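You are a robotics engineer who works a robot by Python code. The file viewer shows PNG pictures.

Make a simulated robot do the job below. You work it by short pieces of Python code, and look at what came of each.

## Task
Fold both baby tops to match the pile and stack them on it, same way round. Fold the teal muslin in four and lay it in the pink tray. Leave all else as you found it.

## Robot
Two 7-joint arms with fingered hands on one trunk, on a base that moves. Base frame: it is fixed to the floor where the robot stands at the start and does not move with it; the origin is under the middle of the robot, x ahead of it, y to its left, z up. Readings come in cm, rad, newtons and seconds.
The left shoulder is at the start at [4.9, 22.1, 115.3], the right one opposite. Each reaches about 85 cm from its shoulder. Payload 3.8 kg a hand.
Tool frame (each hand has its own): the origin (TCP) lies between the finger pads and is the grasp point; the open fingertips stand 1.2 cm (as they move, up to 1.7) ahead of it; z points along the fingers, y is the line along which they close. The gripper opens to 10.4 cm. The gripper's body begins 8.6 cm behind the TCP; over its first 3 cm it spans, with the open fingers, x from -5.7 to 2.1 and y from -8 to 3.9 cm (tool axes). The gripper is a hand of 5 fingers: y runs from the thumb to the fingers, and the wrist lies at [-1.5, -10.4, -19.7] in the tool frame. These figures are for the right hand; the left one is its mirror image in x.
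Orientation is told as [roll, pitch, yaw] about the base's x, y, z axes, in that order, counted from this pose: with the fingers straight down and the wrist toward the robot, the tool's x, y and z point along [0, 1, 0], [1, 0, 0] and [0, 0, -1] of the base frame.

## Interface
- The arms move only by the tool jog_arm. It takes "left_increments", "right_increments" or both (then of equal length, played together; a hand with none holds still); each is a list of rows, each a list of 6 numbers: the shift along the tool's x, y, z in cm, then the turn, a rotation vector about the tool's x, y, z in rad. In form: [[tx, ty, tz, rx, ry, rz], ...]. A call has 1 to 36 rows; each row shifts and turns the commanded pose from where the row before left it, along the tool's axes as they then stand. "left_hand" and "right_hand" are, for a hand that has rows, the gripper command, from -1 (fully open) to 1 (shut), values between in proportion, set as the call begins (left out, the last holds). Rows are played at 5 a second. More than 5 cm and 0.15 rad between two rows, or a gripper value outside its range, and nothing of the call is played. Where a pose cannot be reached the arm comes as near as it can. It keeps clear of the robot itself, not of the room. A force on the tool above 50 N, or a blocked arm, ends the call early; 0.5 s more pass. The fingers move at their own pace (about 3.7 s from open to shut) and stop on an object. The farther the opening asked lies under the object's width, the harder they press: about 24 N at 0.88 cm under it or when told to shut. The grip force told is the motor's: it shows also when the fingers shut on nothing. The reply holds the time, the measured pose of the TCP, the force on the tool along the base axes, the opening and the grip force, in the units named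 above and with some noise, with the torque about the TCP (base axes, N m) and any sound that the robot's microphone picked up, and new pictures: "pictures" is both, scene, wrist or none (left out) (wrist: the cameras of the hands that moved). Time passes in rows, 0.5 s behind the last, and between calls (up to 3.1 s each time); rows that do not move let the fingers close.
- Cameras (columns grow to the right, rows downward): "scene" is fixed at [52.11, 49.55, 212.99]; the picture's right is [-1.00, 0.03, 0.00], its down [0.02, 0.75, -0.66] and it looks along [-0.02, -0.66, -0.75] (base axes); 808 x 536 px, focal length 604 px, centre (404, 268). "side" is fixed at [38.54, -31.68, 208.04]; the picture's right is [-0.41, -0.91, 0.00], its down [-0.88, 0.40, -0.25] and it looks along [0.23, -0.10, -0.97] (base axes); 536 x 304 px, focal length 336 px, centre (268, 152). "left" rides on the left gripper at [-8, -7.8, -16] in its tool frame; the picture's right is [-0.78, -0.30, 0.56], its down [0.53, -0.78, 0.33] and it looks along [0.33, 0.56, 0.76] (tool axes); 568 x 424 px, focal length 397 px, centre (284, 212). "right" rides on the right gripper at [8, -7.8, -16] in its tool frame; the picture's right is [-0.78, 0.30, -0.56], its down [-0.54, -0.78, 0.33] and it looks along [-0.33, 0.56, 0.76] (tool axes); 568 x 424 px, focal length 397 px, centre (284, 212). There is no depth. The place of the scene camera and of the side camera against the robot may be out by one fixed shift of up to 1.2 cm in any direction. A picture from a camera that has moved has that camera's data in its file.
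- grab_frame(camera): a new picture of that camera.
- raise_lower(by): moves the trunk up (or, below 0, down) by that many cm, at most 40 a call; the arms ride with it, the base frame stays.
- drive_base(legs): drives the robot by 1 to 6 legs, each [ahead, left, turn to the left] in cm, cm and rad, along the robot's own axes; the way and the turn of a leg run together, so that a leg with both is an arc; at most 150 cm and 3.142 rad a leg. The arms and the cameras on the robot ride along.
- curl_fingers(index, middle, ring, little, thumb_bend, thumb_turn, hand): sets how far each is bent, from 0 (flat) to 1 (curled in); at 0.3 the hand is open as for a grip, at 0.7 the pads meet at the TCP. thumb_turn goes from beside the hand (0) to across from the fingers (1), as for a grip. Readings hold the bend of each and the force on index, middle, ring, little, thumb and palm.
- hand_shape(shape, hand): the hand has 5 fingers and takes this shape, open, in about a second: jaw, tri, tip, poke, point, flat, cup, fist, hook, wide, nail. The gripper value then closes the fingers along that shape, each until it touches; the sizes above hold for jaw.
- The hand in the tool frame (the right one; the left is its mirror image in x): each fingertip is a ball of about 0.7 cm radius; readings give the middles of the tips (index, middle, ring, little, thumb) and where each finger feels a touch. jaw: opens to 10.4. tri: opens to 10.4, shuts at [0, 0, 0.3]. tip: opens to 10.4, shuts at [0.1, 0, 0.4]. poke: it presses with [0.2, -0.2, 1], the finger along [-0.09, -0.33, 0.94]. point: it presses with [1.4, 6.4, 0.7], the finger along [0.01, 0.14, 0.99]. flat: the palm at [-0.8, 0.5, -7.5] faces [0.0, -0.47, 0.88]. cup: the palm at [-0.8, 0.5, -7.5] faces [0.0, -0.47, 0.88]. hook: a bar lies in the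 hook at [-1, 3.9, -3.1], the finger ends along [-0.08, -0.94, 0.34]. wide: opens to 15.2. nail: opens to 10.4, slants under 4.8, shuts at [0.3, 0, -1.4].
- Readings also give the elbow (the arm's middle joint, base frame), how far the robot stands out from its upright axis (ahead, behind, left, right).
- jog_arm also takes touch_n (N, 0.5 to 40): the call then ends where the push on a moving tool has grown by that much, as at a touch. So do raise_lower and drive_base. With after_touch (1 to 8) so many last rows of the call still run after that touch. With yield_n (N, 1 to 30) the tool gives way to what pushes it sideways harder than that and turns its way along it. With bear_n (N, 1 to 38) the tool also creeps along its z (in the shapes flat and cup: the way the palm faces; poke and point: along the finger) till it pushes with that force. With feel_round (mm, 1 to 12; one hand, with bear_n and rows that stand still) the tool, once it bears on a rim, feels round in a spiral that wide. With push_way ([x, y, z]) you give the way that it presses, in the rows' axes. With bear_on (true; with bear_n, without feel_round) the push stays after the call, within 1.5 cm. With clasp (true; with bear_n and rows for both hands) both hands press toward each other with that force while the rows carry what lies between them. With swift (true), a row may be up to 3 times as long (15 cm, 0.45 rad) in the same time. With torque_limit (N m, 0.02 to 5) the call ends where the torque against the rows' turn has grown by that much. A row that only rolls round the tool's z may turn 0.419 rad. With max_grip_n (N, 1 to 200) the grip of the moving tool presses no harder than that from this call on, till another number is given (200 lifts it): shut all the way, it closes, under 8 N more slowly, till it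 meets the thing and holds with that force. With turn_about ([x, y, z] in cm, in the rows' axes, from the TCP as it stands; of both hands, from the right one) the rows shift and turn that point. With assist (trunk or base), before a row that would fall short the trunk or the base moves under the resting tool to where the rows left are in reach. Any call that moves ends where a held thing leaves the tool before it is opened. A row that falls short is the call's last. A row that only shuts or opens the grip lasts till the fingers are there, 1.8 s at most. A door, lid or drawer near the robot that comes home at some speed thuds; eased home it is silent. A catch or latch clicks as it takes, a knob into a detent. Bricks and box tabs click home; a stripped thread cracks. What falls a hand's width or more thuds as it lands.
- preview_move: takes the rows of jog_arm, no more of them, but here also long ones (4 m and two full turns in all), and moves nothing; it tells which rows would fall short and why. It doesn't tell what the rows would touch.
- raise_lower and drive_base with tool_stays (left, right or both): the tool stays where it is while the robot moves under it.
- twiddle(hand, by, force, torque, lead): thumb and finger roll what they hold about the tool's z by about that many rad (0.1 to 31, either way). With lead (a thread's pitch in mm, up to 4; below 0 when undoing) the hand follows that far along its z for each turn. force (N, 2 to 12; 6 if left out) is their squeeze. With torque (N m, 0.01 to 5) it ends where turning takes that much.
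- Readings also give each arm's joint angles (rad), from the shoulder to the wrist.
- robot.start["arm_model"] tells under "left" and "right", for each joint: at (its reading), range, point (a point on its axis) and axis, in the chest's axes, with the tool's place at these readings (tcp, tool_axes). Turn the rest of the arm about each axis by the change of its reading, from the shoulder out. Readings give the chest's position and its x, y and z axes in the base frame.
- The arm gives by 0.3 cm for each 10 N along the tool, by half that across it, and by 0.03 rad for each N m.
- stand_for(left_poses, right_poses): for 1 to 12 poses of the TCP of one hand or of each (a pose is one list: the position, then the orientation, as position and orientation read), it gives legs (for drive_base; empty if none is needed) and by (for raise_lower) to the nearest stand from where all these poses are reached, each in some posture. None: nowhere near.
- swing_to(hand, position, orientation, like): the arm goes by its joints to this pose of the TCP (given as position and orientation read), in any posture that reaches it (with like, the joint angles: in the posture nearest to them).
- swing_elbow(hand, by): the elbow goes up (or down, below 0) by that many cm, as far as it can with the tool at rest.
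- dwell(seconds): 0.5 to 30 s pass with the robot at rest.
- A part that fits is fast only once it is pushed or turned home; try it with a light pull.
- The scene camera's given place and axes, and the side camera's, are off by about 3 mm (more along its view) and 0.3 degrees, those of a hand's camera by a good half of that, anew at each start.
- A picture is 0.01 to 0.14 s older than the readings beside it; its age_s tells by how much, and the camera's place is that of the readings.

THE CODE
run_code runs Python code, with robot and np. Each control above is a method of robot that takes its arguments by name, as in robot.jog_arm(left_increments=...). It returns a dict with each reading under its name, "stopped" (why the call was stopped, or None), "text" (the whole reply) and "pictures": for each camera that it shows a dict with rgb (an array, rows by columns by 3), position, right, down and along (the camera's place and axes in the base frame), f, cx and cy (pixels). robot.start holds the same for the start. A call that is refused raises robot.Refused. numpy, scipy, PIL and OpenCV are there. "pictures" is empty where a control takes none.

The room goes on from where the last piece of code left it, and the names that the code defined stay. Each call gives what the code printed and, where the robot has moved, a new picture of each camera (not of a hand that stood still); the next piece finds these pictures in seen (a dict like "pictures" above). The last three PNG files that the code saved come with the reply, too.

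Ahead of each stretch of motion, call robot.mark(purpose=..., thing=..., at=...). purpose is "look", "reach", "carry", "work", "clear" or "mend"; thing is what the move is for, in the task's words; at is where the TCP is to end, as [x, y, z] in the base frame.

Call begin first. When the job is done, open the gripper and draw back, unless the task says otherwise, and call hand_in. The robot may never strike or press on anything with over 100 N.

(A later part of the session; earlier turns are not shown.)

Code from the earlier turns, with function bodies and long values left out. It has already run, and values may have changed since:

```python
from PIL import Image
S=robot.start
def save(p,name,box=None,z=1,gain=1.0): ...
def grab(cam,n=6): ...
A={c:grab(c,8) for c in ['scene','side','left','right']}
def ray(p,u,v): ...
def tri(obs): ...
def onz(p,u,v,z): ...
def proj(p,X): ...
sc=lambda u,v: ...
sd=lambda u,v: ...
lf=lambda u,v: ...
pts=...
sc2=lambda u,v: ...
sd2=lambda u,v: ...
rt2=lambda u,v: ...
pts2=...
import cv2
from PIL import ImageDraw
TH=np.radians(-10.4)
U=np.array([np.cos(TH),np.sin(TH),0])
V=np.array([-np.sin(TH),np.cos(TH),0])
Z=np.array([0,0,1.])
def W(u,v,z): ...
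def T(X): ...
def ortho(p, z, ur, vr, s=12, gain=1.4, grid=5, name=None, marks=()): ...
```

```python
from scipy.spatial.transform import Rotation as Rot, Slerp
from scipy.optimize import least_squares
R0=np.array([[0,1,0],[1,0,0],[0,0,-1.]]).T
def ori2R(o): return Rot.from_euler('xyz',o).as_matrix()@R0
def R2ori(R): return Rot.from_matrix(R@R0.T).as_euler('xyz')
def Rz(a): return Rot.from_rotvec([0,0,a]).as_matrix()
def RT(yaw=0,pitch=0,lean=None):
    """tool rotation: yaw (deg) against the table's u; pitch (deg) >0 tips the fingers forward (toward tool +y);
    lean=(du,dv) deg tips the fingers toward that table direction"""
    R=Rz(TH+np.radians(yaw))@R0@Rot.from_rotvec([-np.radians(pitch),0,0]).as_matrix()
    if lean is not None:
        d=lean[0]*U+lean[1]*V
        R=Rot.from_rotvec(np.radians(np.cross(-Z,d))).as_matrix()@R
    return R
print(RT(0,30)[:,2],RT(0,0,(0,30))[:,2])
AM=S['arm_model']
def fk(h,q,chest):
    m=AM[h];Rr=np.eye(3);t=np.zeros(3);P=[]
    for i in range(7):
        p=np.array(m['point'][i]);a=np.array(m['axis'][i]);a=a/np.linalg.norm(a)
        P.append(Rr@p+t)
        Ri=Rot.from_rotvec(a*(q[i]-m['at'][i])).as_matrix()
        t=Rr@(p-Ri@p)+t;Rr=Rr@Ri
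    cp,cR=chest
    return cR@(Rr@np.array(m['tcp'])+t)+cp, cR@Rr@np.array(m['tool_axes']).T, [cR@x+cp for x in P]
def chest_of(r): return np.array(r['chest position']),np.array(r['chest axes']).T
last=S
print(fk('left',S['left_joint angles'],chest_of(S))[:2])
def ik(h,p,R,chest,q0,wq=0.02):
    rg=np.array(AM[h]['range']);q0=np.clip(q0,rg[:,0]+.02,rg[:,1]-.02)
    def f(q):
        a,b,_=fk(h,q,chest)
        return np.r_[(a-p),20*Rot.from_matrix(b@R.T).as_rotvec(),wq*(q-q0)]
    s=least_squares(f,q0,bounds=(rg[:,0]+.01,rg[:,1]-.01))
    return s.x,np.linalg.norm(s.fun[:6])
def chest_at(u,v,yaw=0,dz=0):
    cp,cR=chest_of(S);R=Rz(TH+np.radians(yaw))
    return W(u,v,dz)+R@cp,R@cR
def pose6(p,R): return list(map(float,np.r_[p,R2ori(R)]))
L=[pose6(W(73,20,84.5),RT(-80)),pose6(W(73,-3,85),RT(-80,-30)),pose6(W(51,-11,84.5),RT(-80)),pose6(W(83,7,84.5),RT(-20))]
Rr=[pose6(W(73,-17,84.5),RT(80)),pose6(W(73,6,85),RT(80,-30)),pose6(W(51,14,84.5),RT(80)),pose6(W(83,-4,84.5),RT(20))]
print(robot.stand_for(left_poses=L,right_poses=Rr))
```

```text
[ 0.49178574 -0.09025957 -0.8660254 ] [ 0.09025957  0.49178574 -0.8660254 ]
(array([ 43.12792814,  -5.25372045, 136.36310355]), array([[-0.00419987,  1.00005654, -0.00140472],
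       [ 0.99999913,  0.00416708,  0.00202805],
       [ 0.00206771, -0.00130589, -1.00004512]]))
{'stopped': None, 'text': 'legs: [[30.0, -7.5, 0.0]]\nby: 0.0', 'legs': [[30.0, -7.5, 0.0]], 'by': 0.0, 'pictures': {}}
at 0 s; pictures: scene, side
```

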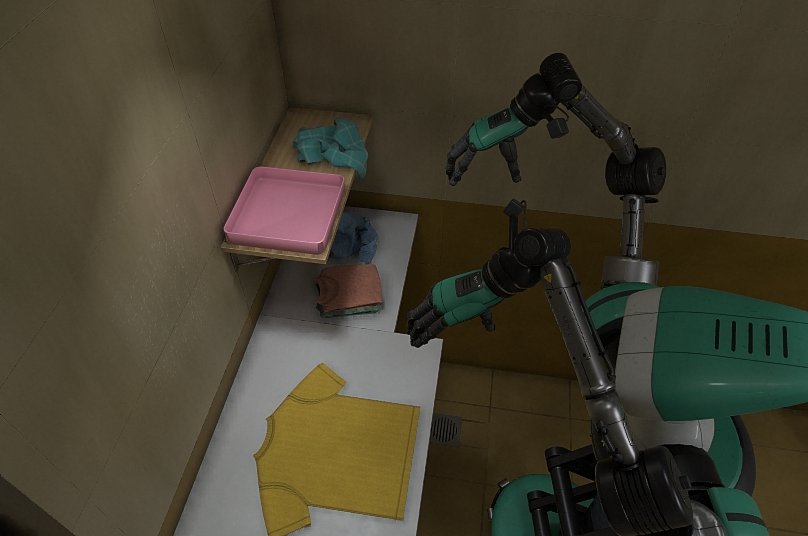

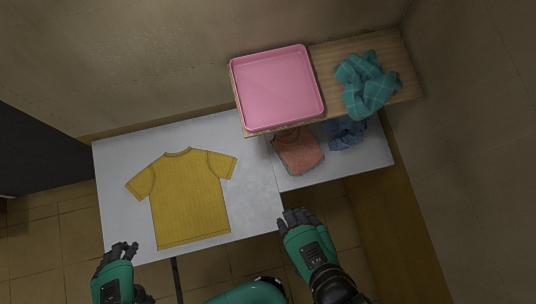

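```python
np.set_printoptions(precision=2,suppress=True,linewidth=170)
def ik2(h,p,R,chest,q0,elb=None,we=0.03):
    rg=np.array(AM[h]['range']);q0=np.clip(q0,rg[:,0]+.02,rg[:,1]-.02);mid=rg.mean(1);half=(rg[:,1]-rg[:,0])/2
    def f(q):
        a,b,P=fk(h,q,chest)
        return np.r_[(a-p),20*Rot.from_matrix(b@R.T).as_rotvec(),0.01*(q-q0),0.15*((q-mid)/half)**3]
    s=least_squares(f,q0,bounds=(rg[:,0]+.01,rg[:,1]-.01))
    return s.x,np.linalg.norm(s.fun[:6])
ch=chest_at(22,2)
seeds={'left':[[0.8,0.6,-0.5,1.3,1.5,-1.0,0.5],[0.8,0.6,-0.5,1.3,-1.5,1.0,-2.5],[0.8,0.6,-0.5,1.3,-1.5,1.0,2.5]],
'right':[[0.8,0.6,0.5,1.3,-1.5,-1.0,-0.5],[0.8,0.6,0.5,1.3,1.5,-1.0,0.5],[0.8,0.6,0.5,1.3,-1.5,1.0,-2.5]]}
for h,sg in (('left',-1),('right',1)):
  for (u,v,y,pt) in [(73,1.6-sg*18,80,0),(73,1.6+sg*4,80,-30),(51,1.6+sg*13,80,0),(51,1.6,80,30),(83,1.6-sg*5,20,0),(60,0,0,0),(60,0,-60,0)]:
    for s in seeds[h]:
        q,e=ik2(h,W(u,v,84.5),RT(sg*y,pt),ch,s)
        print(h,(u,v,sg*y,pt),q,round(e,2),T(fk(h,q,ch)[2][3]))
```

```text
left (73, 19.6, -80, 0) [ 1.03  0.9  -0.98  1.6   1.67 -1.19 -0.92] 0.0 [ 43.54  45.52 104.03]
left (73, 19.6, -80, 0) [ 2.19  0.83 -2.56  1.99 -1.97  0.22 -2.99] 8.06 [ 46.49  44.64 122.76]
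left (73, 19.6, -80, 0) [ 1.31  0.97 -1.36  1.6  -1.28  1.03  2.19] 0.0 [ 44.5   46.64 108.59]
left (73, -2.4, -80, -30) [ 1.52  0.09 -1.55  1.13  1.44 -1.38 -0.36] 0.0 [ 55.73  23.86 109.83]
left (73, -2.4, -80, -30) [ 1.9   0.12 -2.06  1.49 -1.57  0.95 -2.99] 5.86 [ 55.89  25.01 119.65]
left (73, -2.4, -80, -30) [ 1.58  0.09 -1.65  1.13 -1.61  1.32  2.79] 0.0 [ 55.97  23.81 111.36]
left (51, -11.4, -80, 0) [ 1.13  0.37 -1.46  2.1   0.88 -1.12  0.28] 0.0 [ 50.78  31.82 100.05]
left (51, -11.4, -80, 0) [ 1.77  0.28 -1.96  2.1  -2.14  0.66 -2.44] 0.0 [ 55.73  29.5  115.96]
left (51, -11.4, -80, 0) [ 0.47  0.11 -0.96  2.1  -2.59  1.53  2.95] 0.0 [38.13 25.02 88.17]
left (51, 1.6, -80, 30) [ 0.2   0.99 -0.74  2.35  1.41 -0.56 -0.76] 0.0 [30.28 47.41 97.71]
left (51, 1.6, -80, 30) [ 1.51  1.11 -2.09  2.35 -2.58 -0.   -2.73] 0.0 [ 41.63  49.11 110.78]
left (51, 1.6, -80, 30) [-0.07  0.71 -0.43  2.35 -1.83  0.86  2.28] 0.0 [24.73 42.13 92.18]
left (83, 6.6, -20, 0) [ 1.22  0.5  -1.23  1.49  0.78 -1.08  0.64] 0.0 [ 51.24  35.67 103.63]
left (83, 6.6, -20, 0) [ 1.63  0.52 -1.78  1.49 -2.11  0.83 -2.27] 0.0 [ 53.51  36.2  112.64]
left (83, 6.6, -20, 0) [ 0.71 -0.03 -0.25  1.46 -2.85  1.37  2.99] 2.78 [45.1  22.61 92.3 ]
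left (60, 0, 0, 0) [ 1.54  0.43 -1.8   2.19  0.64 -1.59  1.84] 0.0 [ 54.15  33.6  109.97]
left (60, 0, 0, 0) [ 1.86  0.31 -2.05  2.19 -2.32  1.39 -1.08] 0.0 [ 55.33  30.66 118.39]
left (60, 0, 0, 0) [-0.21 -0.17 -0.21  2.33 -2.85  1.29  2.99] 11.92 [19.9  18.57 87.31]
left (60, 0, 60, 0) [ 0.14 -0.39 -0.77  1.85 -1.06 -2.    1.31] 1.41 [29.03 11.09 89.06]
left (60, 0, 60, 0) [ 1.94 -0.05 -2.07  1.8  -1.64  1.65 -0.3 ] 0.0 [ 55.46  20.17 120.66]
left (60, 0, 60, 0) [ 0.14 -0.39 -0.77  1.85 -1.06 -2.    1.31] 1.41 [29.03 11.09 89.06]
right (73, -16.4, 80, 0) [ 0.99  0.9  -0.92  1.6   1.66 -1.22 -0.93] 0.0 [ 43.14 -41.52 103.52]
right (73, -16.4, 80, 0) [ 1.01  0.91 -0.95  1.6   1.67 -1.2  -0.93] 0.0 [ 43.2  -41.67 103.88]
right (73, -16.4, 80, 0) [ 2.19  0.86 -2.56  1.99 -1.99  0.23 -2.99] 8.31 [ 46.08 -41.09 122.51]
right (73, 5.6, 80, -30) [ 1.51  0.12 -1.53  1.16  1.42 -1.39 -0.36] 0.0 [ 55.67 -20.65 109.53]
right (73, 5.6, 80, -30) [ 1.52  0.12 -1.55  1.16  1.44 -1.38 -0.36] 0.0 [ 55.72 -20.66 109.78]
right (73, 5.6, 80, -30) [ 1.92  0.14 -2.08  1.52 -1.57  0.94 -2.99] 5.87 [ 55.83 -21.53 119.95]
right (51, 14.6, 80, 0) [ 1.09  0.39 -1.42  2.12  0.87 -1.14  0.25] 0.0 [ 50.05 -28.51  99.32]
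right (51, 14.6, 80, 0) [ 1.11  0.39 -1.44  2.12  0.88 -1.13  0.26] 0.0 [ 50.32 -28.58  99.76]
right (51, 14.6, 80, 0) [ 1.77  0.31 -1.97  2.12 -2.14  0.66 -2.45] 0.0 [ 55.56 -26.35 115.91]
right (51, 1.6, 80, 30) [ 0.07  0.93 -0.59  2.36  1.43 -0.65 -0.83] 0.0 [ 28.07 -42.55  96.41]
right (51, 1.6, 80, 30) [ 0.11  0.97 -0.63  2.36  1.44 -0.61 -0.82] 0.0 [ 28.79 -43.13  97.18]
right (51, 1.6, 80, 30) [ 1.57  1.13 -2.16  2.36 -2.59 -0.03 -2.72] 0.0 [ 41.29 -45.4  111.58]
right (83, -3.4, 20, 0) [ 1.17  0.5  -1.15  1.5   0.75 -1.11  0.59] 0.0 [ 50.59 -31.78 102.5 ]
right (83, -3.4, 20, 0) [ 1.2   0.51 -1.19  1.5   0.77 -1.09  0.61] 0.0 [ 50.83 -32.07 103.24]
right (83, -3.4, 20, 0) [ 1.62  0.55 -1.78  1.5  -2.11  0.83 -2.28] 0.0 [ 53.2  -32.8  112.52]
right (60, 0, 0, 0) [ 0.15  0.07 -0.71  2.28 -0.35 -1.73  0.58] 0.0 [ 29.5  -20.25  86.04]
right (60, 0, 0, 0) [ 0.16  0.09 -0.72  2.28 -0.34 -1.74  0.59] 0.0 [ 29.84 -20.64  86.07]
right (60, 0, 0, 0) [ 1.81  0.5  -2.04  2.28 -2.41  1.41 -1.16] 0.0 [ 53.83 -31.65 116.78]
right (60, 0, -60, 0) [ 0.11 -0.39 -0.69  1.93 -1.1  -2.    1.2 ] 0.22 [28.41 -7.21 88.94]
right (60, 0, -60, 0) [ 0.11 -0.39 -0.69  1.93 -1.1  -2.    1.2 ] 0.22 [28.41 -7.21 88.94]
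right (60, 0, -60, 0) [ 1.98  0.07 -2.11  1.92 -1.67  1.61 -0.29] 0.0 [ 55.51 -19.5  121.77]
at 0 s; pictures: none, as the robot has not moved
```

```python
HS=('left','right')
def upd(r,show=True):
    global last
    if 'left_position' in r or 'right_position' in r:
        last={**last,**r}
    if show: st(r)
    return r
def cur(h): return np.array(last[h+'_position'],float),ori2R(last[h+'_orientation'])
def st(r=None):
    r=r or last
    print('t',r.get('clock'),'stopped',r.get('stopped'))
    for h in HS:
        if h+'_position' in r:
            o=np.degrees(r[h+'_orientation']);o[2]-=np.degrees(TH)
            print(' ',h[0].upper(),'uvz',T(r[h+'_position']),'rpy',o.round(0),'F',np.array(r[h+'_wrist_force']),'w',r[h+'_grip_width'],'g',r[h+'_grip_force'],'elb',T(r[h+'_elbow']).round(0),'q',np.array(r[h+'_joint angles']))
    t=r.get('text','')
    known=('clock','left_','right_','trunk travel','robot x','stands out','chest ','at ')
    ex=[l for l in t.split('\n') if l and not l.startswith(known)]
    if ex: print('  TEXT:',ex)
robot.mark(purpose='reach',thing='yellow baby top',at=list(map(float,W(73,20,90))))
r=upd(robot.raise_lower(by=6))
print(r['text'])
```

```text
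t 1.3 stopped None
  L uvz [ 43.47   2.62 142.23] rpy [ 0. -0. 11.] F [ 0.  -0.3  0.1] w 10.38 g 0.0 elb [ 22.  24. 140.] q [ 2.29  0.01 -1.07  1.07  1.31 -2.    1.  ]
  R uvz [ 40.86 -29.1  146.75] rpy [ 0.  0. 11.] F [ 0.2 -0.3  0.1] w 10.38 g 0.0 elb [ 10. -41. 143.] q [ 0.24  2.32  0.59  1.36 -0.93  1.68 -2.92]
clock: 1.3
left_position: [43.23, -5.27, 142.23]
left_orientation: [0.0, -0.002, 0.003]
left_wrist_force: [0.0, -0.3, 0.1]
left_moment: [0.04, 0.01, 0.01]
left_grip_width: 10.38
left_grip_force: 0.0
left_shape: jaw
left_bend: [0.3, 0.3, 0.3, 0.3, 0.3, 0.97]
left_finger forces: [0.0, 0.0, 0.1, 0.1, 0.0, 0.0]
left_fingertips: [[-0.54, 5.78, 0.27], [1.13, 5.91, 0.37], [2.77, 6.0, 0.01], [4.33, 5.71, -1.87], [-0.04, -5.94, 0.19]]
left_joint angles: [2.286, 0.014, -1.07, 1.072, 1.309, -2.005, 1.0]
left_elbow: [25.7, 19.9, 140.31]
right_position: [34.94, -36.0, 146.75]
right_orientation: [0.005, 0.0, 0.002]
right_wrist_force: [0.2, -0.3, 0.1]
right_moment: [0.04, 0.03, 0.03]
right_grip_width: 10.38
right_grip_force: 0.0
right_shape: jaw
right_bend: [0.3, 0.3, 0.3, 0.3, 0.3, 0.97]
right_finger forces: [0.0, 0.0, 0.0, 0.1, 0.1, 0.0]
right_fingertips: [[0.56, 5.82, 0.29], [-1.1, 5.83, 0.45], [-2.8, 5.89, 0.04], [-4.31, 5.74, -1.94], [-0.05, -5.85, 0.26]]
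right_joint angles: [0.239, 2.321, 0.595, 1.356, -0.925, 1.681, -2.92]
right_elbow: [2.1, -42.29, 142.9]
trunk travel left (down, up): [-29.0, 16.6]
robot x, y, heading: [0.15, -0.06, 0.005]
stands out: [50.0, 32.0, 30.0, 50.0]
chest position: [-0.83, -0.02, 121.91]
chest axes: [[0.9973, 0.0, -0.074], [0.0, 1.0, 0.0001], [0.074, -0.0001, 0.9973]]
at 1 s; pictures: scene, right, left, side
```

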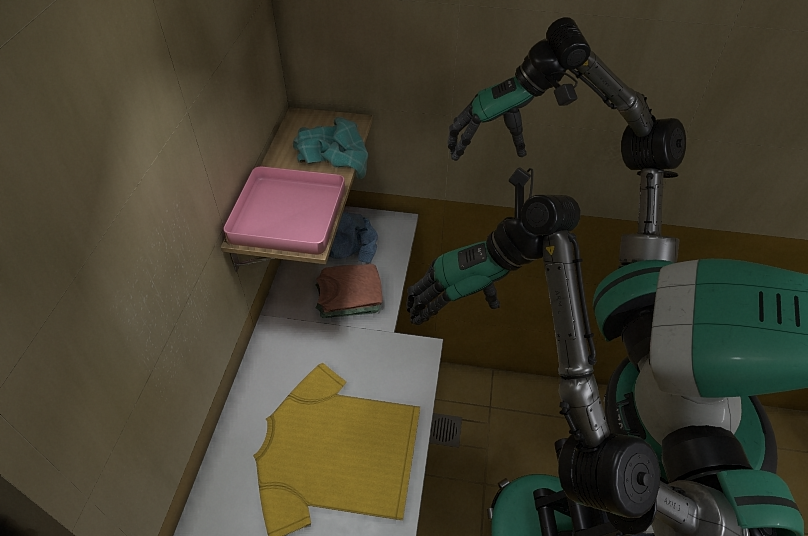

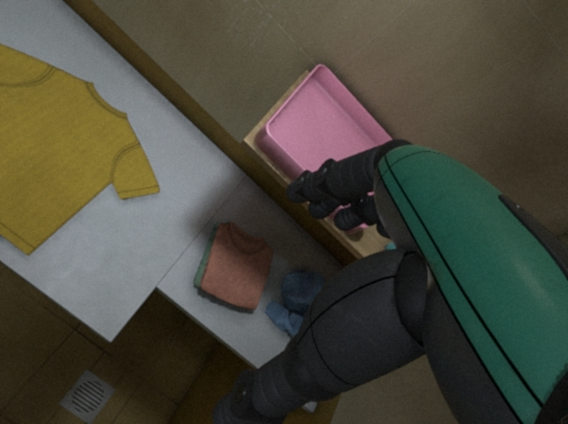

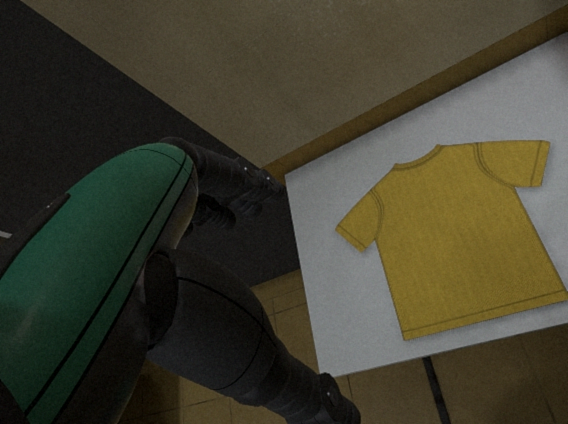

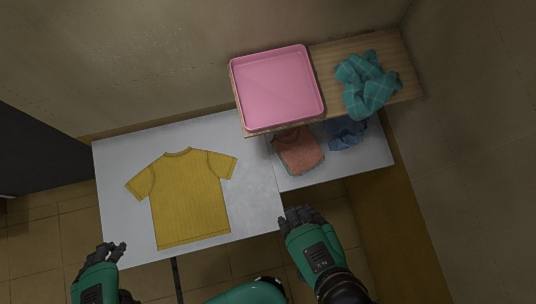

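```python
def base_pose(): 
    x,y,a=last['robot x, y, heading'];return np.array([x,y,0.]),a
def chest_rel():
    cp,cR=chest_of(last);b,a=base_pose();return Rz(-a)@(cp-b),Rz(-a)@cR
def chest_at(u,v,yaw=0,dz=0):
    cp,cR=chest_rel();R=Rz(TH+np.radians(yaw))
    return W(u,v,dz)+R@cp,R@cR
def pre_drive(p,R,u,v,yaw=0):
    b,a=base_pose();Q=Rz(a-(TH+np.radians(yaw)))
    return b+Q@(p-W(u,v,0)),Q@R
def leg_to(u,v,yaw=0):
    # one arc leg that ends at the given stand
    b,a=base_pose();d=Rz(-a)@(W(u,v,0)-b);t=TH+np.radians(yaw)-a
    if abs(t)>1e-4:
        M=np.array([[np.sin(t),-(1-np.cos(t))],[1-np.cos(t),np.sin(t)]])/t
        d2=np.linalg.solve(M,d[:2])
    else: d2=d[:2]
    return [float(d2[0]),float(d2[1]),float(t)]
ST=(23,2,0)
ch=chest_at(*ST)
tg={'left':(W(72,20,100),RT(-80)),'right':(W(52,12,100),RT(80))}
for h in HS:
    q,e=ik2(h,*tg[h],ch,[1.1,0.7,-1.2,1.7,1.2,-1.2,-0.3]);print(h,q,e,T(fk(h,q,ch)[2][3]))
    p,R=pre_drive(*tg[h],*ST)
    r=upd(robot.swing_to(hand=h,position=list(map(float,p)),orientation=list(map(float,R2ori(R))),like=list(map(float,q))))
print(leg_to(*ST))
```

```text
left [ 1.2   0.98 -1.06  1.67  1.8  -1.27 -0.82] 0.00026451801227773085 [ 43.45  46.9  115.13]
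t 3.9 stopped None
  L uvz [45.   26.71 99.93] rpy [  0.  -0. -69.] F [ 0.6 -0.1 -0.2] w 10.38 g 0.1 elb [ 12.  48. 114.] q [ 1.16  0.96 -0.99  1.67  1.77 -1.3  -0.81]
  R uvz [ 40.82 -29.07 146.85] rpy [ 0.  0. 11.] F [-0.1  0.  -0.1] w 10.38 g 0.0 elb [ 10. -41. 143.] q [ 0.24  2.32  0.59  1.36 -0.93  1.68 -2.92]
right [ 1.39  0.48 -1.42  2.2   1.21 -1.1   0.31] 0.0006560732979343175 [ 52.29 -31.17 115.23]
t 8.9 stopped None
  L uvz [45.02 26.74 99.96] rpy [ -0.   0. -69.] F [ 0.2 -0.1  0. ] w 10.38 g 0.0 elb [ 12.  48. 114.] q [ 1.16  0.96 -0.99  1.67  1.77 -1.3  -0.81]
  R uvz [26.84 15.15 99.98] rpy [-0. -0. 91.] F [ 0.2 -0.3 -0.2] w 10.38 g 0.1 elb [ 35. -27. 114.] q [ 1.36  0.48 -1.4   2.2   1.2  -1.13  0.3 ]
[22.954894653623352, -0.10498516310925017, -0.18651424220741028]
at 9 s; pictures: scene, right, left, side
```

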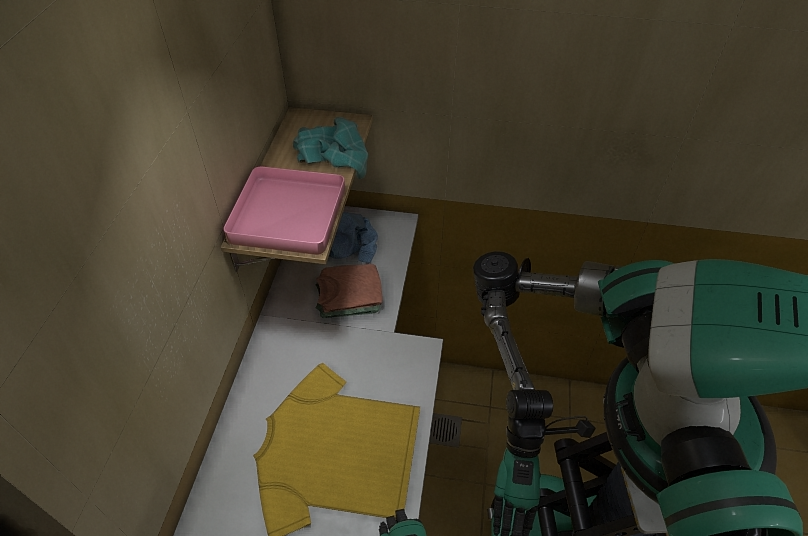

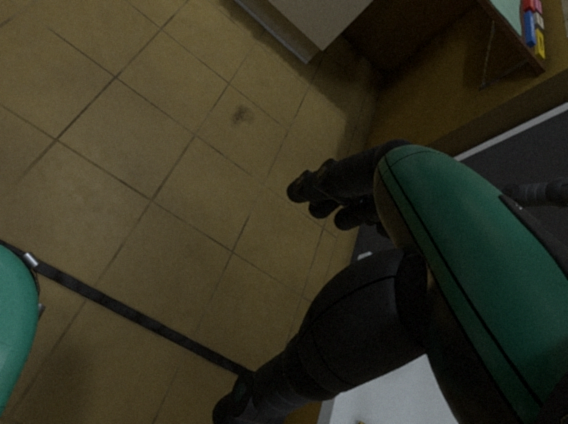

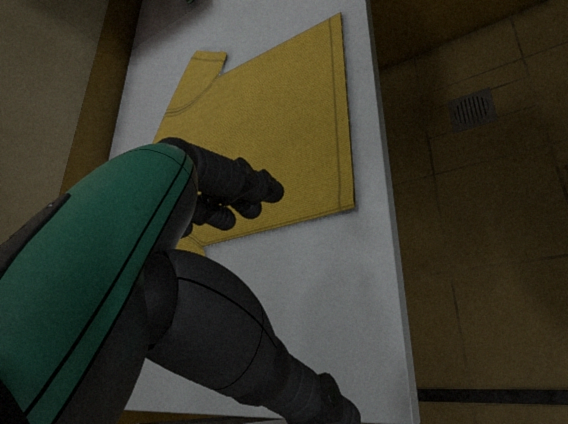

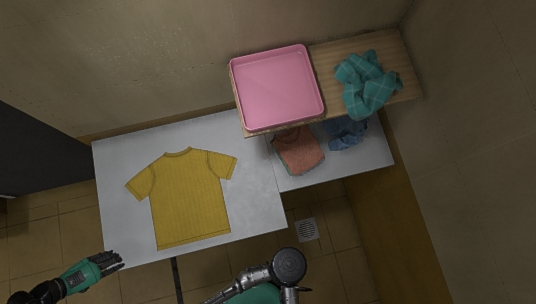

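```python
A0=A
r=upd(robot.drive_base(legs=[leg_to(*ST)]))
print(last['robot x, y, heading'],T(base_pose()[0]),last['stands out'])
A={c:grab(c,6) for c in ['scene','side','left','right']}
ortho(A['left'],83.8,(42,90),(-25,30),16,1.8,name='a.png')
ortho(A['right'],83.8,(42,90),(-25,30),16,1.8,name='b.png')
ortho(A0['side'],83.8,(42,90),(-25,30),16,1.4,name='c.png')
```

```text
t 11.5 stopped None
  L uvz [ 72.52  19.65 100.01] rpy [  0.   0. -80.] F [ 0.1 -0.1 -0.3] w 10.38 g 0.0 elb [ 44.  46. 114.] q [ 1.16  0.96 -0.99  1.67  1.77 -1.3  -0.81]
  R uvz [52.52 11.75 99.97] rpy [ 0. -0. 80.] F [ 0.1 -0.5  0. ] w 10.38 g 0.1 elb [ 52. -31. 114.] q [ 1.36  0.48 -1.4   2.2   1.2  -1.13  0.3 ]
[23.21, -2.21, -0.187] [23.23  2.02  0.  ] [56.0, 38.0, 52.0, 39.0]
at 12 s; pictures: scene, right, left, side, a.png, b.png, c.png
```

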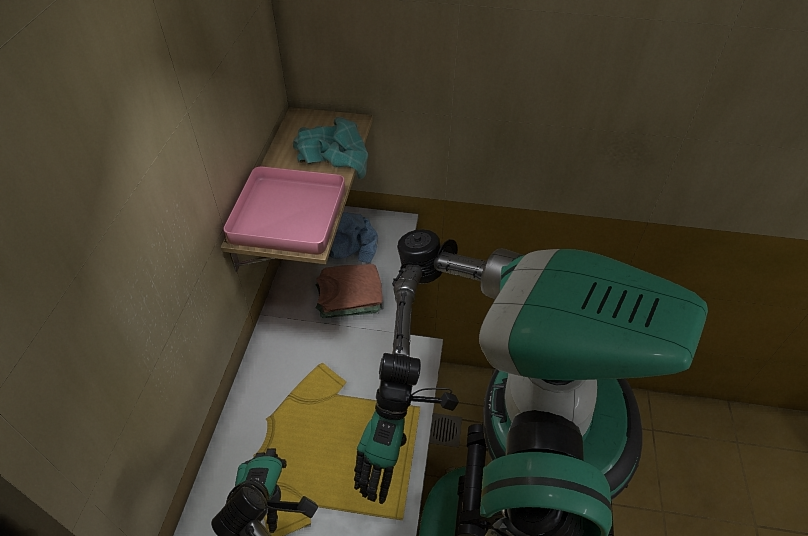

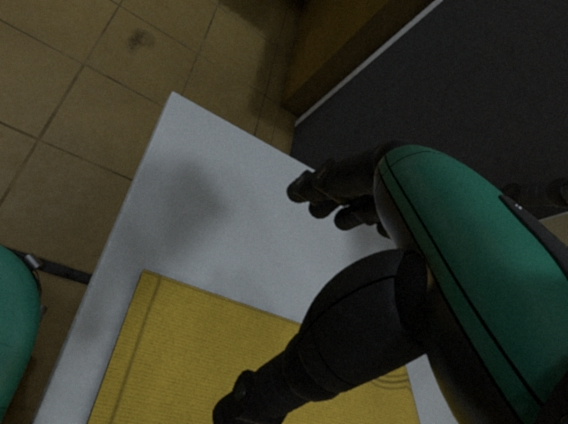

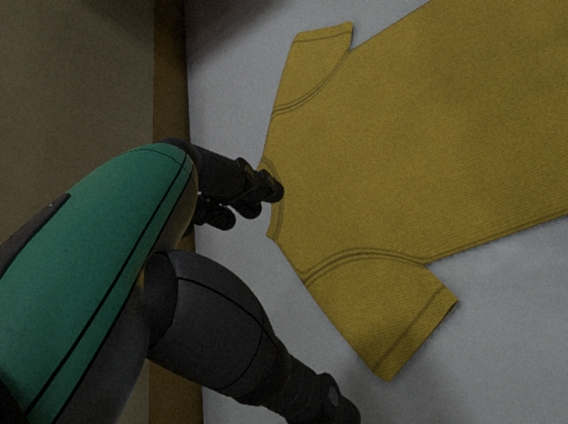

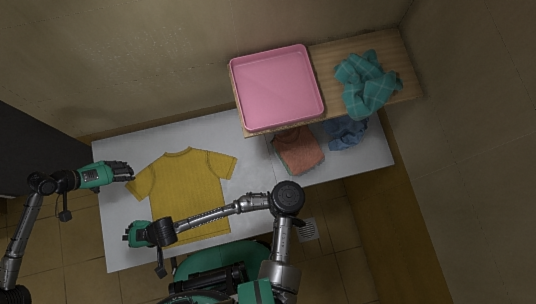

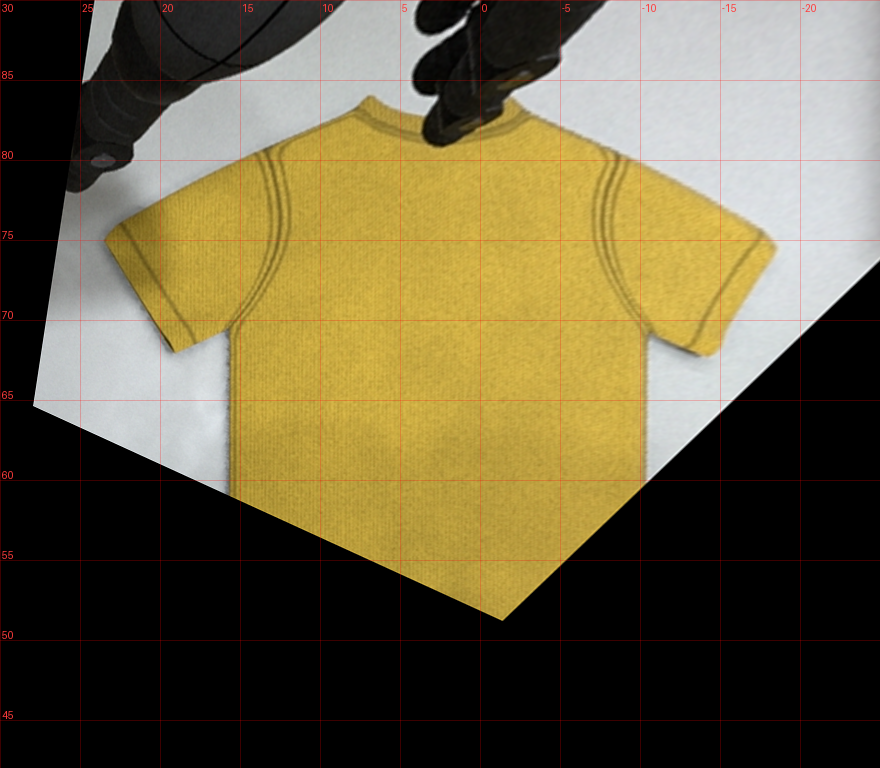

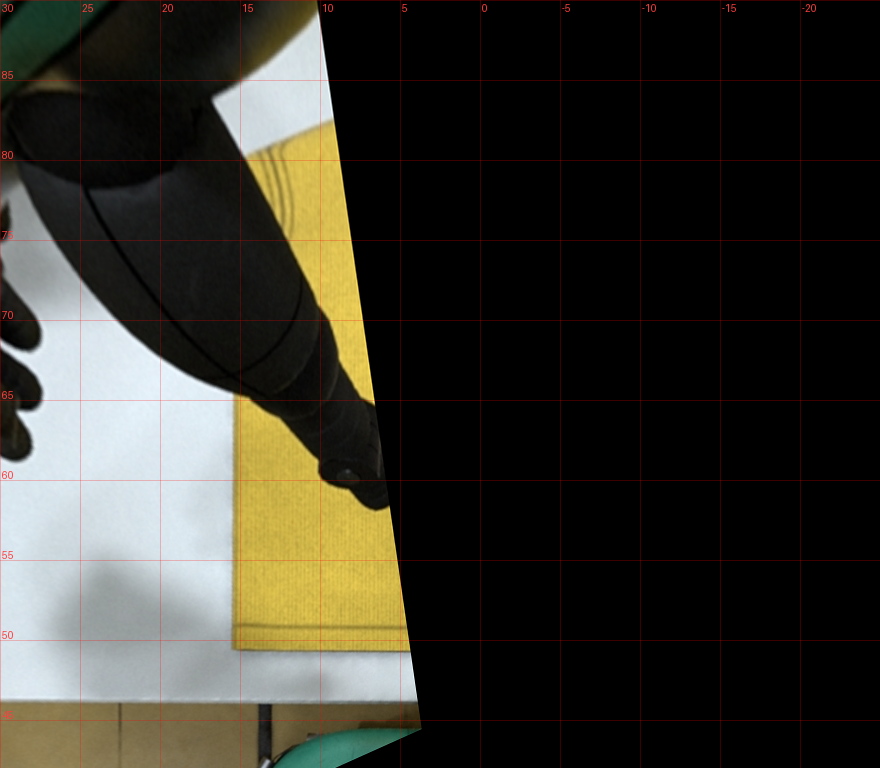

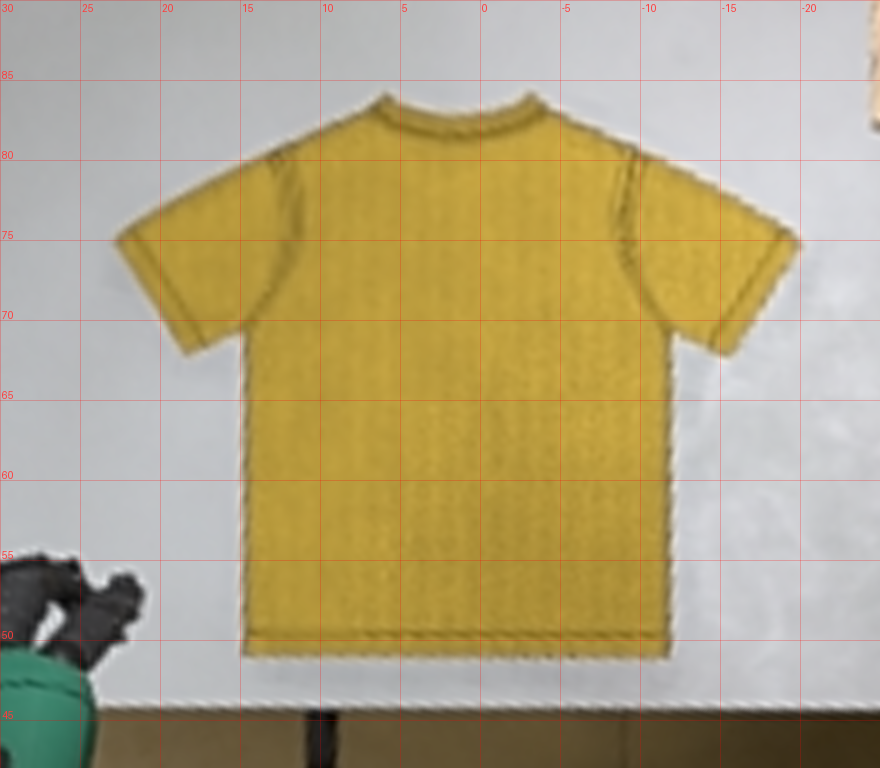

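```python
from scipy.interpolate import PchipInterpolator, CubicSpline
def G(w): return float(np.clip(1-2*w/10.4,-1,1))
def curve(start,wps,ts=None):
    P=np.array([start[0]]+[w[0] for w in wps]);Rs=[start[1]]+[w[1] for w in wps]
    ts=np.linspace(0,1,len(P)) if ts is None else np.r_[0,ts]/ts[-1]
    fp=PchipInterpolator(ts,P) ; sl=Slerp(ts,Rot.from_matrix(np.array(Rs)))
    return lambda s:(fp(np.clip(s,0,1)),sl(np.clip(s,0,1)).as_matrix())
def prof(n,ease=True):
    if not ease or n<4: return np.arange(1,n+1)/n
    k=min(3,n//3);w=np.ones(n)
    for i in range(k): w[i]=w[n-1-i]=(i+1)/(k+1)
    return np.cumsum(w)/w.sum()
def incs(start,poses):
    p,R=start;out=[]
    for p2,R2 in poses:
        out.append([float(x) for x in np.r_[R.T@(p2-p),Rot.from_matrix(R.T@R2).as_rotvec()]]);p,R=p2,R2
    return out
def plan(L=None,R=None,ts=None,v=15,w=0.65,n=None,ease=True,hold=0,start=None):
    D={h:x for h,x in (('left',L),('right',R)) if x is not None}
    s0={h:(start[h] if start and h in start else cur(h)) for h in D}
    C={h:curve(s0[h],D[h],ts) for h in D}
    for m in ([n] if n else range(1,200)):
        rows={h:incs(s0[h],[C[h](s) for s in prof(m,ease)]) for h in D}
        a=np.vstack(list(rows.values()))
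        if np.linalg.norm(a[:,:3],axis=1).max()<=v/5 and np.linalg.norm(a[:,3:],axis=1).max()<=w/5: break
    for h in rows: rows[h]+= [[0.]*6]*hold
    return rows
def prev(rows):
    n=len(next(iter(rows.values())))
    if n>36:
        k=int(np.ceil(n/36));rr={}
        for h,a in rows.items():
            p,R=np.zeros(3),np.eye(3);ps=[]
            for i,x in enumerate(a):
                p=p+R@np.array(x[:3]);R=R@Rot.from_rotvec(x[3:]).as_matrix()
                if i%k==k-1 or i==n-1: ps.append((p,R))
            rr[h]=incs((np.zeros(3),np.eye(3)),ps)
        rows=rr
    r=robot.preview_move(**{h+'_increments':a for h,a in rows.items()});print('preview',n,'rows:',r['text']);return r
def play(rows,lw=None,rw=None,show=True,**kw):
    n=len(next(iter(rows.values())));k=int(np.ceil(n/36));m=int(np.ceil(n/k))
    for i in range(0,n,m):
        a={h+'_increments':x[i:i+m] for h,x in rows.items()}
        if lw is not None and 'left' in rows: a['left_hand']=G(lw)
        if rw is not None and 'right' in rows: a['right_hand']=G(rw)
        r=upd(robot.jog_arm(**a,**kw),show and i+m>=n)
        if r['stopped']:
            if not(show and i+m>=n): print('STOP',r['stopped'])
            break
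    return r
def go(L=None,R=None,ts=None,v=15,w=0.65,n=None,ease=True,hold=0,lw=None,rw=None,start=None,**kw):
    return play(plan(L,R,ts,v,w,n,ease,hold,start),lw,rw,**kw)
def mark(purpose,thing,p): robot.mark(purpose=purpose,thing=thing,at=[float(x) for x in p])
mark('reach','yellow baby top, left sleeve and hem corner',W(73.5,19.6,84.3))
rows=plan([(W(73.5,19.6,86.2),RT(-90))],[(W(51.3,13.3,86.2),RT(90))],v=7)
prev(rows)
```

```text
preview 13 rows: every row is in reach
left fingertips at the last pose, as now bent (base frame): [[74.3, 0.4, 85.9], [75.9, 0.0, 85.8], [77.6, -0.4, 86.2], [79.1, -0.4, 88.1], [77.0, 11.8, 86.0]]
right fingertips at the last pose, as now bent (base frame): [[53.4, 9.6, 85.9], [55.0, 9.4, 85.8], [56.7, 9.2, 86.2], [58.2, 8.6, 88.1], [51.8, -2.0, 86.0]]
at 12 s; pictures: scene, side
```

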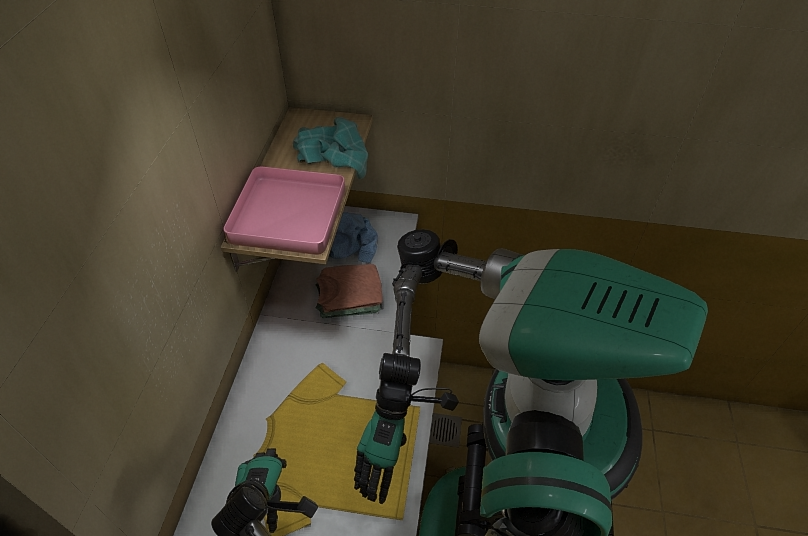

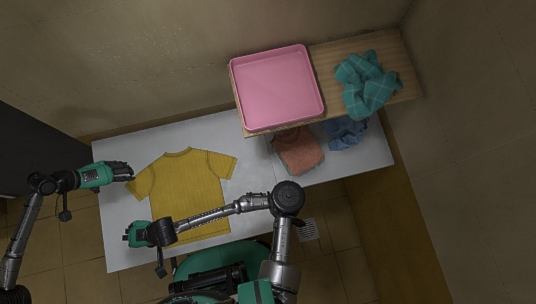

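```python
r=play(rows,lw=3.2,rw=2.7)
def tips(h):
    p,R=cur(h);return np.array([T(p+R@np.array(t)) for t in last[h+'_fingertips']])
for h in HS: print(h,last[h+'_fingertips'],'\n',tips(h))
def wrists(name='w.png',hs=HS,box=None,z=2,gain=2.2,n=4):
    global A
    ims=[]
    for h in hs:
        A[h]=grab(h,n)
        b=box or ((130,90,480,424) if h=='left' else (88,90,438,424))
        im=Image.fromarray((255*np.clip(A[h]['rgb']*gain/255,0,1)**0.8).astype(np.uint8)).crop(b)
        ims.append(im.resize((int(im.width*z),int(im.height*z)),Image.LANCZOS))
    o=Image.new('RGB',(sum(i.width for i in ims),ims[0].height));x=0
    for i in ims: o.paste(i,(x,0));x+=i.width
    o.save(name)
wrists(gain=1.6)
```

```text
t 14.6 stopped None
  L uvz [73.56 19.54 86.17] rpy [  0.   0. -90.] F [ 0.3  0.2 -0.3] w 3.16 g 0.0 elb [ 45.  43. 110.] q [ 1.    0.82 -1.08  1.41  1.75 -1.21 -1.2 ]
  R uvz [51.33 13.31 86.19] rpy [ 0.  0. 90.] F [-0.1 -0.2  0. ] w 2.67 g 0.1 elb [ 51. -30. 109.] q [ 1.16  0.43 -1.62  2.    1.06 -0.89  0.02]
  TEXT: ["left joints allow a turn about the tool's z of: [1.92, -3.84]", "right joints allow a turn about the tool's z of: [1.745, -3.142]"]
left [[-0.62, 2.35, 0.32], [1.08, 2.31, 0.42], [2.76, 2.43, 0.04], [4.3, 2.6, -1.15], [-0.06, -2.42, 0.27]] 
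 [[72.95 17.19 85.85]
 [74.65 17.23 85.75]
 [76.33 17.12 86.14]
 [77.87 16.95 87.33]
 [73.49 21.96 85.9 ]]
right [[0.61, 2.03, 0.43], [-1.15, 2.01, 0.47], [-2.74, 2.11, -0.02], [-4.27, 2.24, -1.21], [0.02, -2.03, 0.24]] 
 [[50.72 15.35 85.76]
 [52.48 15.32 85.72]
 [54.07 15.42 86.2 ]
 [55.6  15.55 87.39]
 [51.31 11.28 85.95]]
at 15 s; pictures: scene, right, left, side, w.png
```

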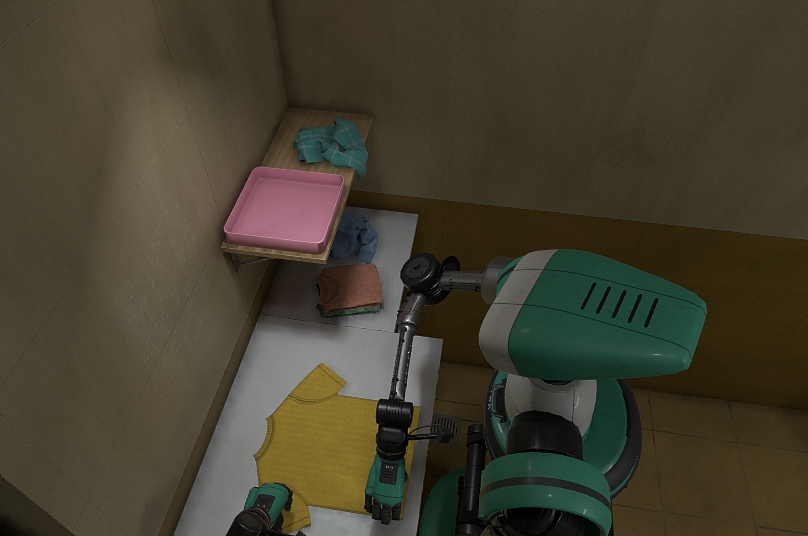

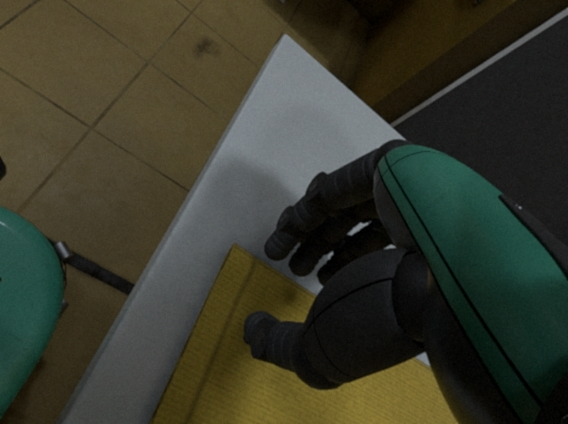

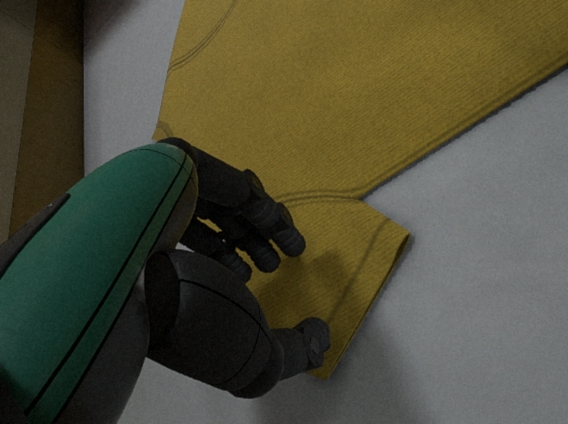

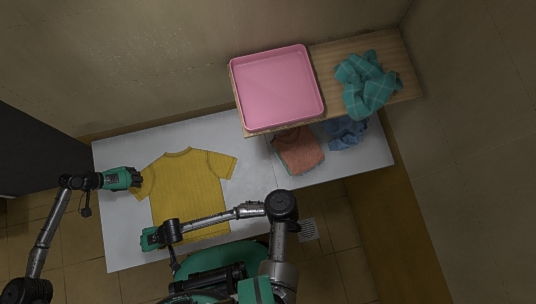

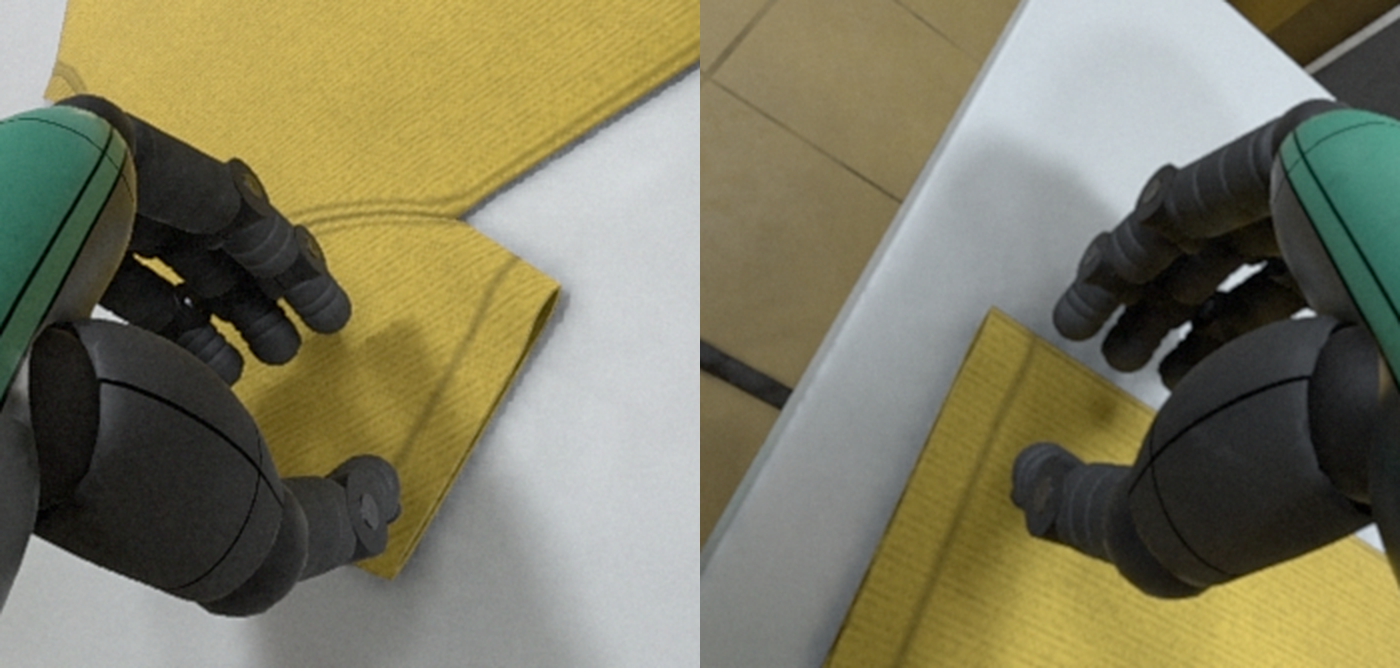

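```python
r=go([(W(73.5,19.6,84.9),RT(-90,2))],[(W(51.3,13.1,84.9),RT(90,2.5))],n=3,hold=6,bear_n=7)
def ff():
    for h in HS: print(' ',h,last[h+'_finger forces'],'tips z',tips(h)[:,2],'v',tips(h)[:,1],'u',tips(h)[:,0])
ff()
wrists(gain=1.6)
```

```text
t 16.8 stopped None
  L uvz [73.44 19.59 83.89] rpy [ -0.  -2. -90.] F [-0.6  0.3  7.1] w 3.07 g 0.0 elb [ 45.  43. 109.] q [ 0.96  0.8  -1.07  1.35  1.78 -1.19 -1.28]
  R uvz [51.28 13.1  84.36] rpy [-0. -2. 90.] F [ 0.5 -0.9  7.9] w 2.57 g 0.1 elb [ 50. -31. 107.] q [ 1.11  0.46 -1.63  1.99  1.02 -0.81 -0.02]
  TEXT: ["left joints allow a turn about the tool's z of: [1.92, -3.84]", "right joints allow a turn about the tool's z of: [1.92, -3.142]"]
  left [0.0, 0.0, 0.0, 0.0, 0.0, 0.0] tips z [83.64 83.54 83.92 85.11 83.57] v [17.23 17.26 17.14 17.   21.9 ] u [72.81 74.51 76.19 77.73 73.43]
  right [0.0, 0.1, 0.0, 0.1, 0.0, 0.0] tips z [84.01 83.98 84.49 85.69 84.03] v [15.15 15.13 15.21 15.29 11.08] u [50.67 52.43 54.02 55.54 51.26]
at 17 s; pictures: scene, right, left, side, w.png
```

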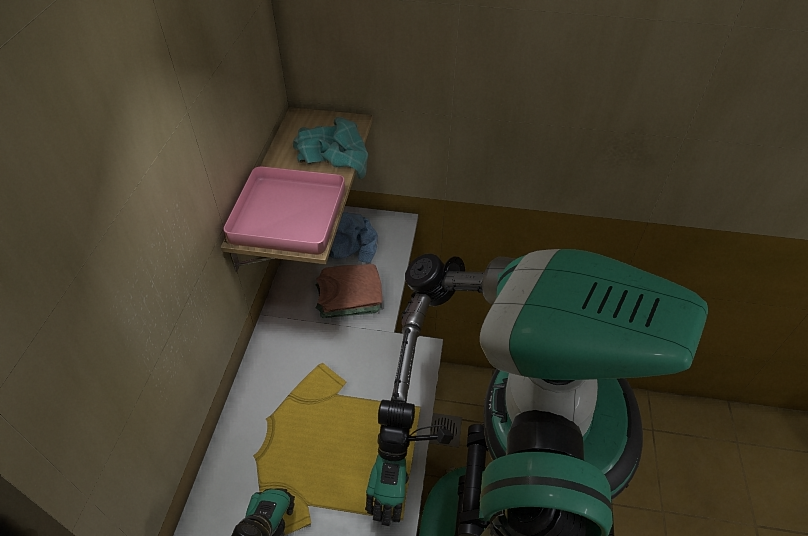

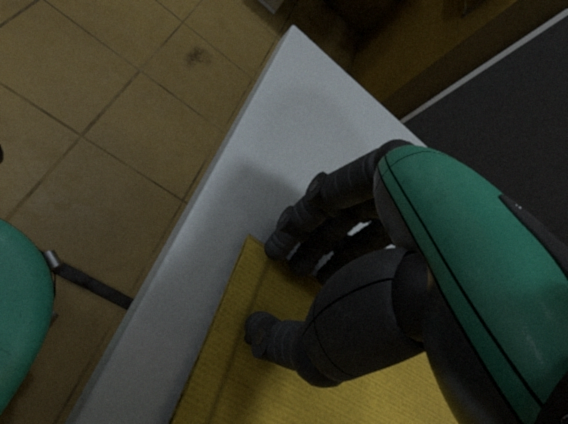

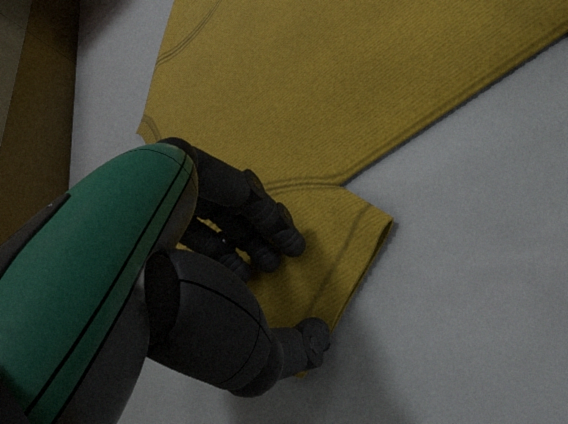

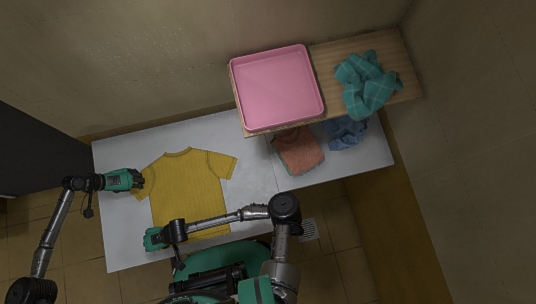

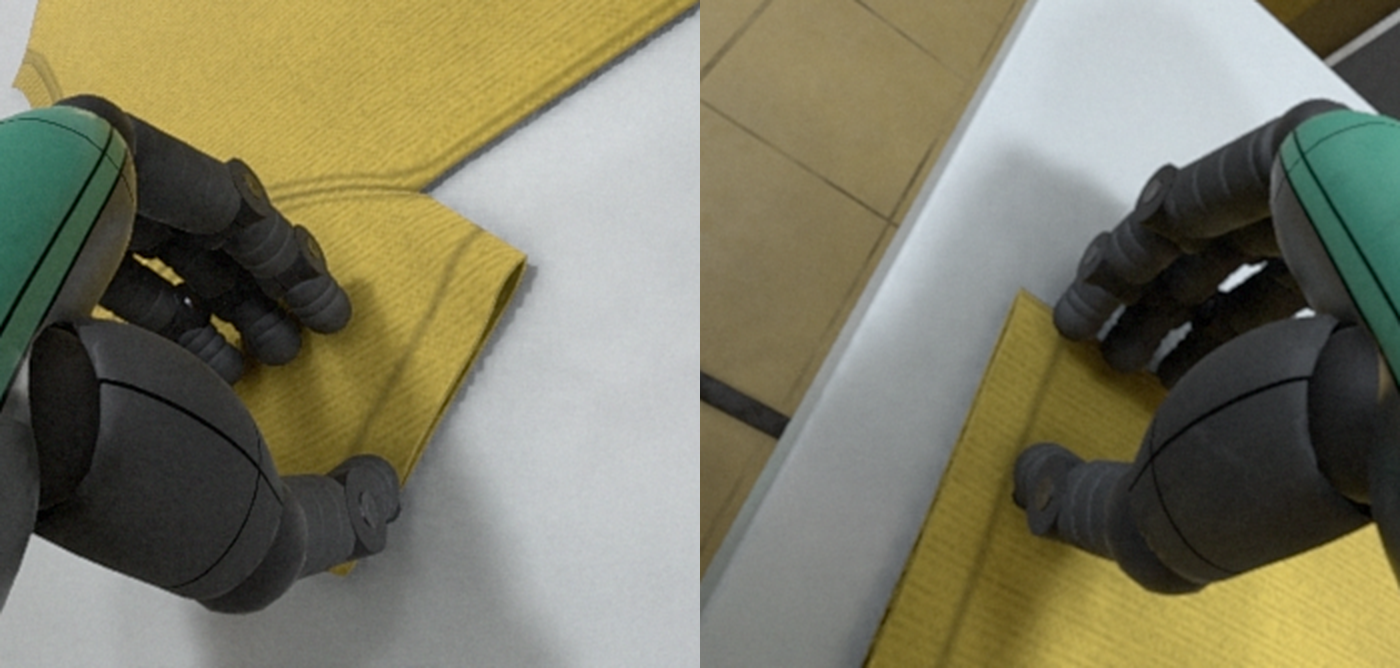

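```python
def rel(h,du=0,dv=0,dz=0,R=None):
    p,R1=cur(h);return (p+W(du,dv,dz),R1 if R is None else R)
mark('work','yellow baby top, fold the left side in',W(73.5,1.3,85.5))
r=go([rel('left',0,-1.2,0)],[rel('right',0,-1.0,0)],n=5,ease=False,hold=4,bear_n=7,lw=0,rw=0)
ff()
wrists(gain=1.6)
```

```text
t 19.2 stopped None
  L uvz [73.55 18.39 83.84] rpy [  0.  -2. -90.] F [0.1 1.2 5.7] w 0.0 g 24.1 elb [ 45.  42. 108.] q [ 0.96  0.78 -1.07  1.35  1.76 -1.18 -1.25]
  R uvz [51.32 12.19 84.33] rpy [-0. -3. 90.] F [ 0.5 -1.   7.2] w 0.0 g 23.5 elb [ 49. -32. 108.] q [ 1.11  0.49 -1.63  2.01  1.02 -0.81 -0.03]
  TEXT: ["left joints allow a turn about the tool's z of: [1.92, -3.84]", "right joints allow a turn about the tool's z of: [1.92, -3.142]"]
  left [0.0, 0.0, 0.1, 0.0, 0.0, 0.0] tips z [83.44 83.42 83.73 85.08 83.5 ] v [18.27 18.24 18.49 18.24 19.36] u [72.88 74.6  76.24 77.69 73.71]
  right [0.0, 0.0, 0.0, 0.0, 0.0, 0.0] tips z [83.88 83.95 84.28 85.51 83.92] v [12.57 12.31 12.18 12.17 11.78] u [50.71 52.65 54.12 55.59 51.48]
at 20 s; pictures: scene, right, left, side, w.png
```

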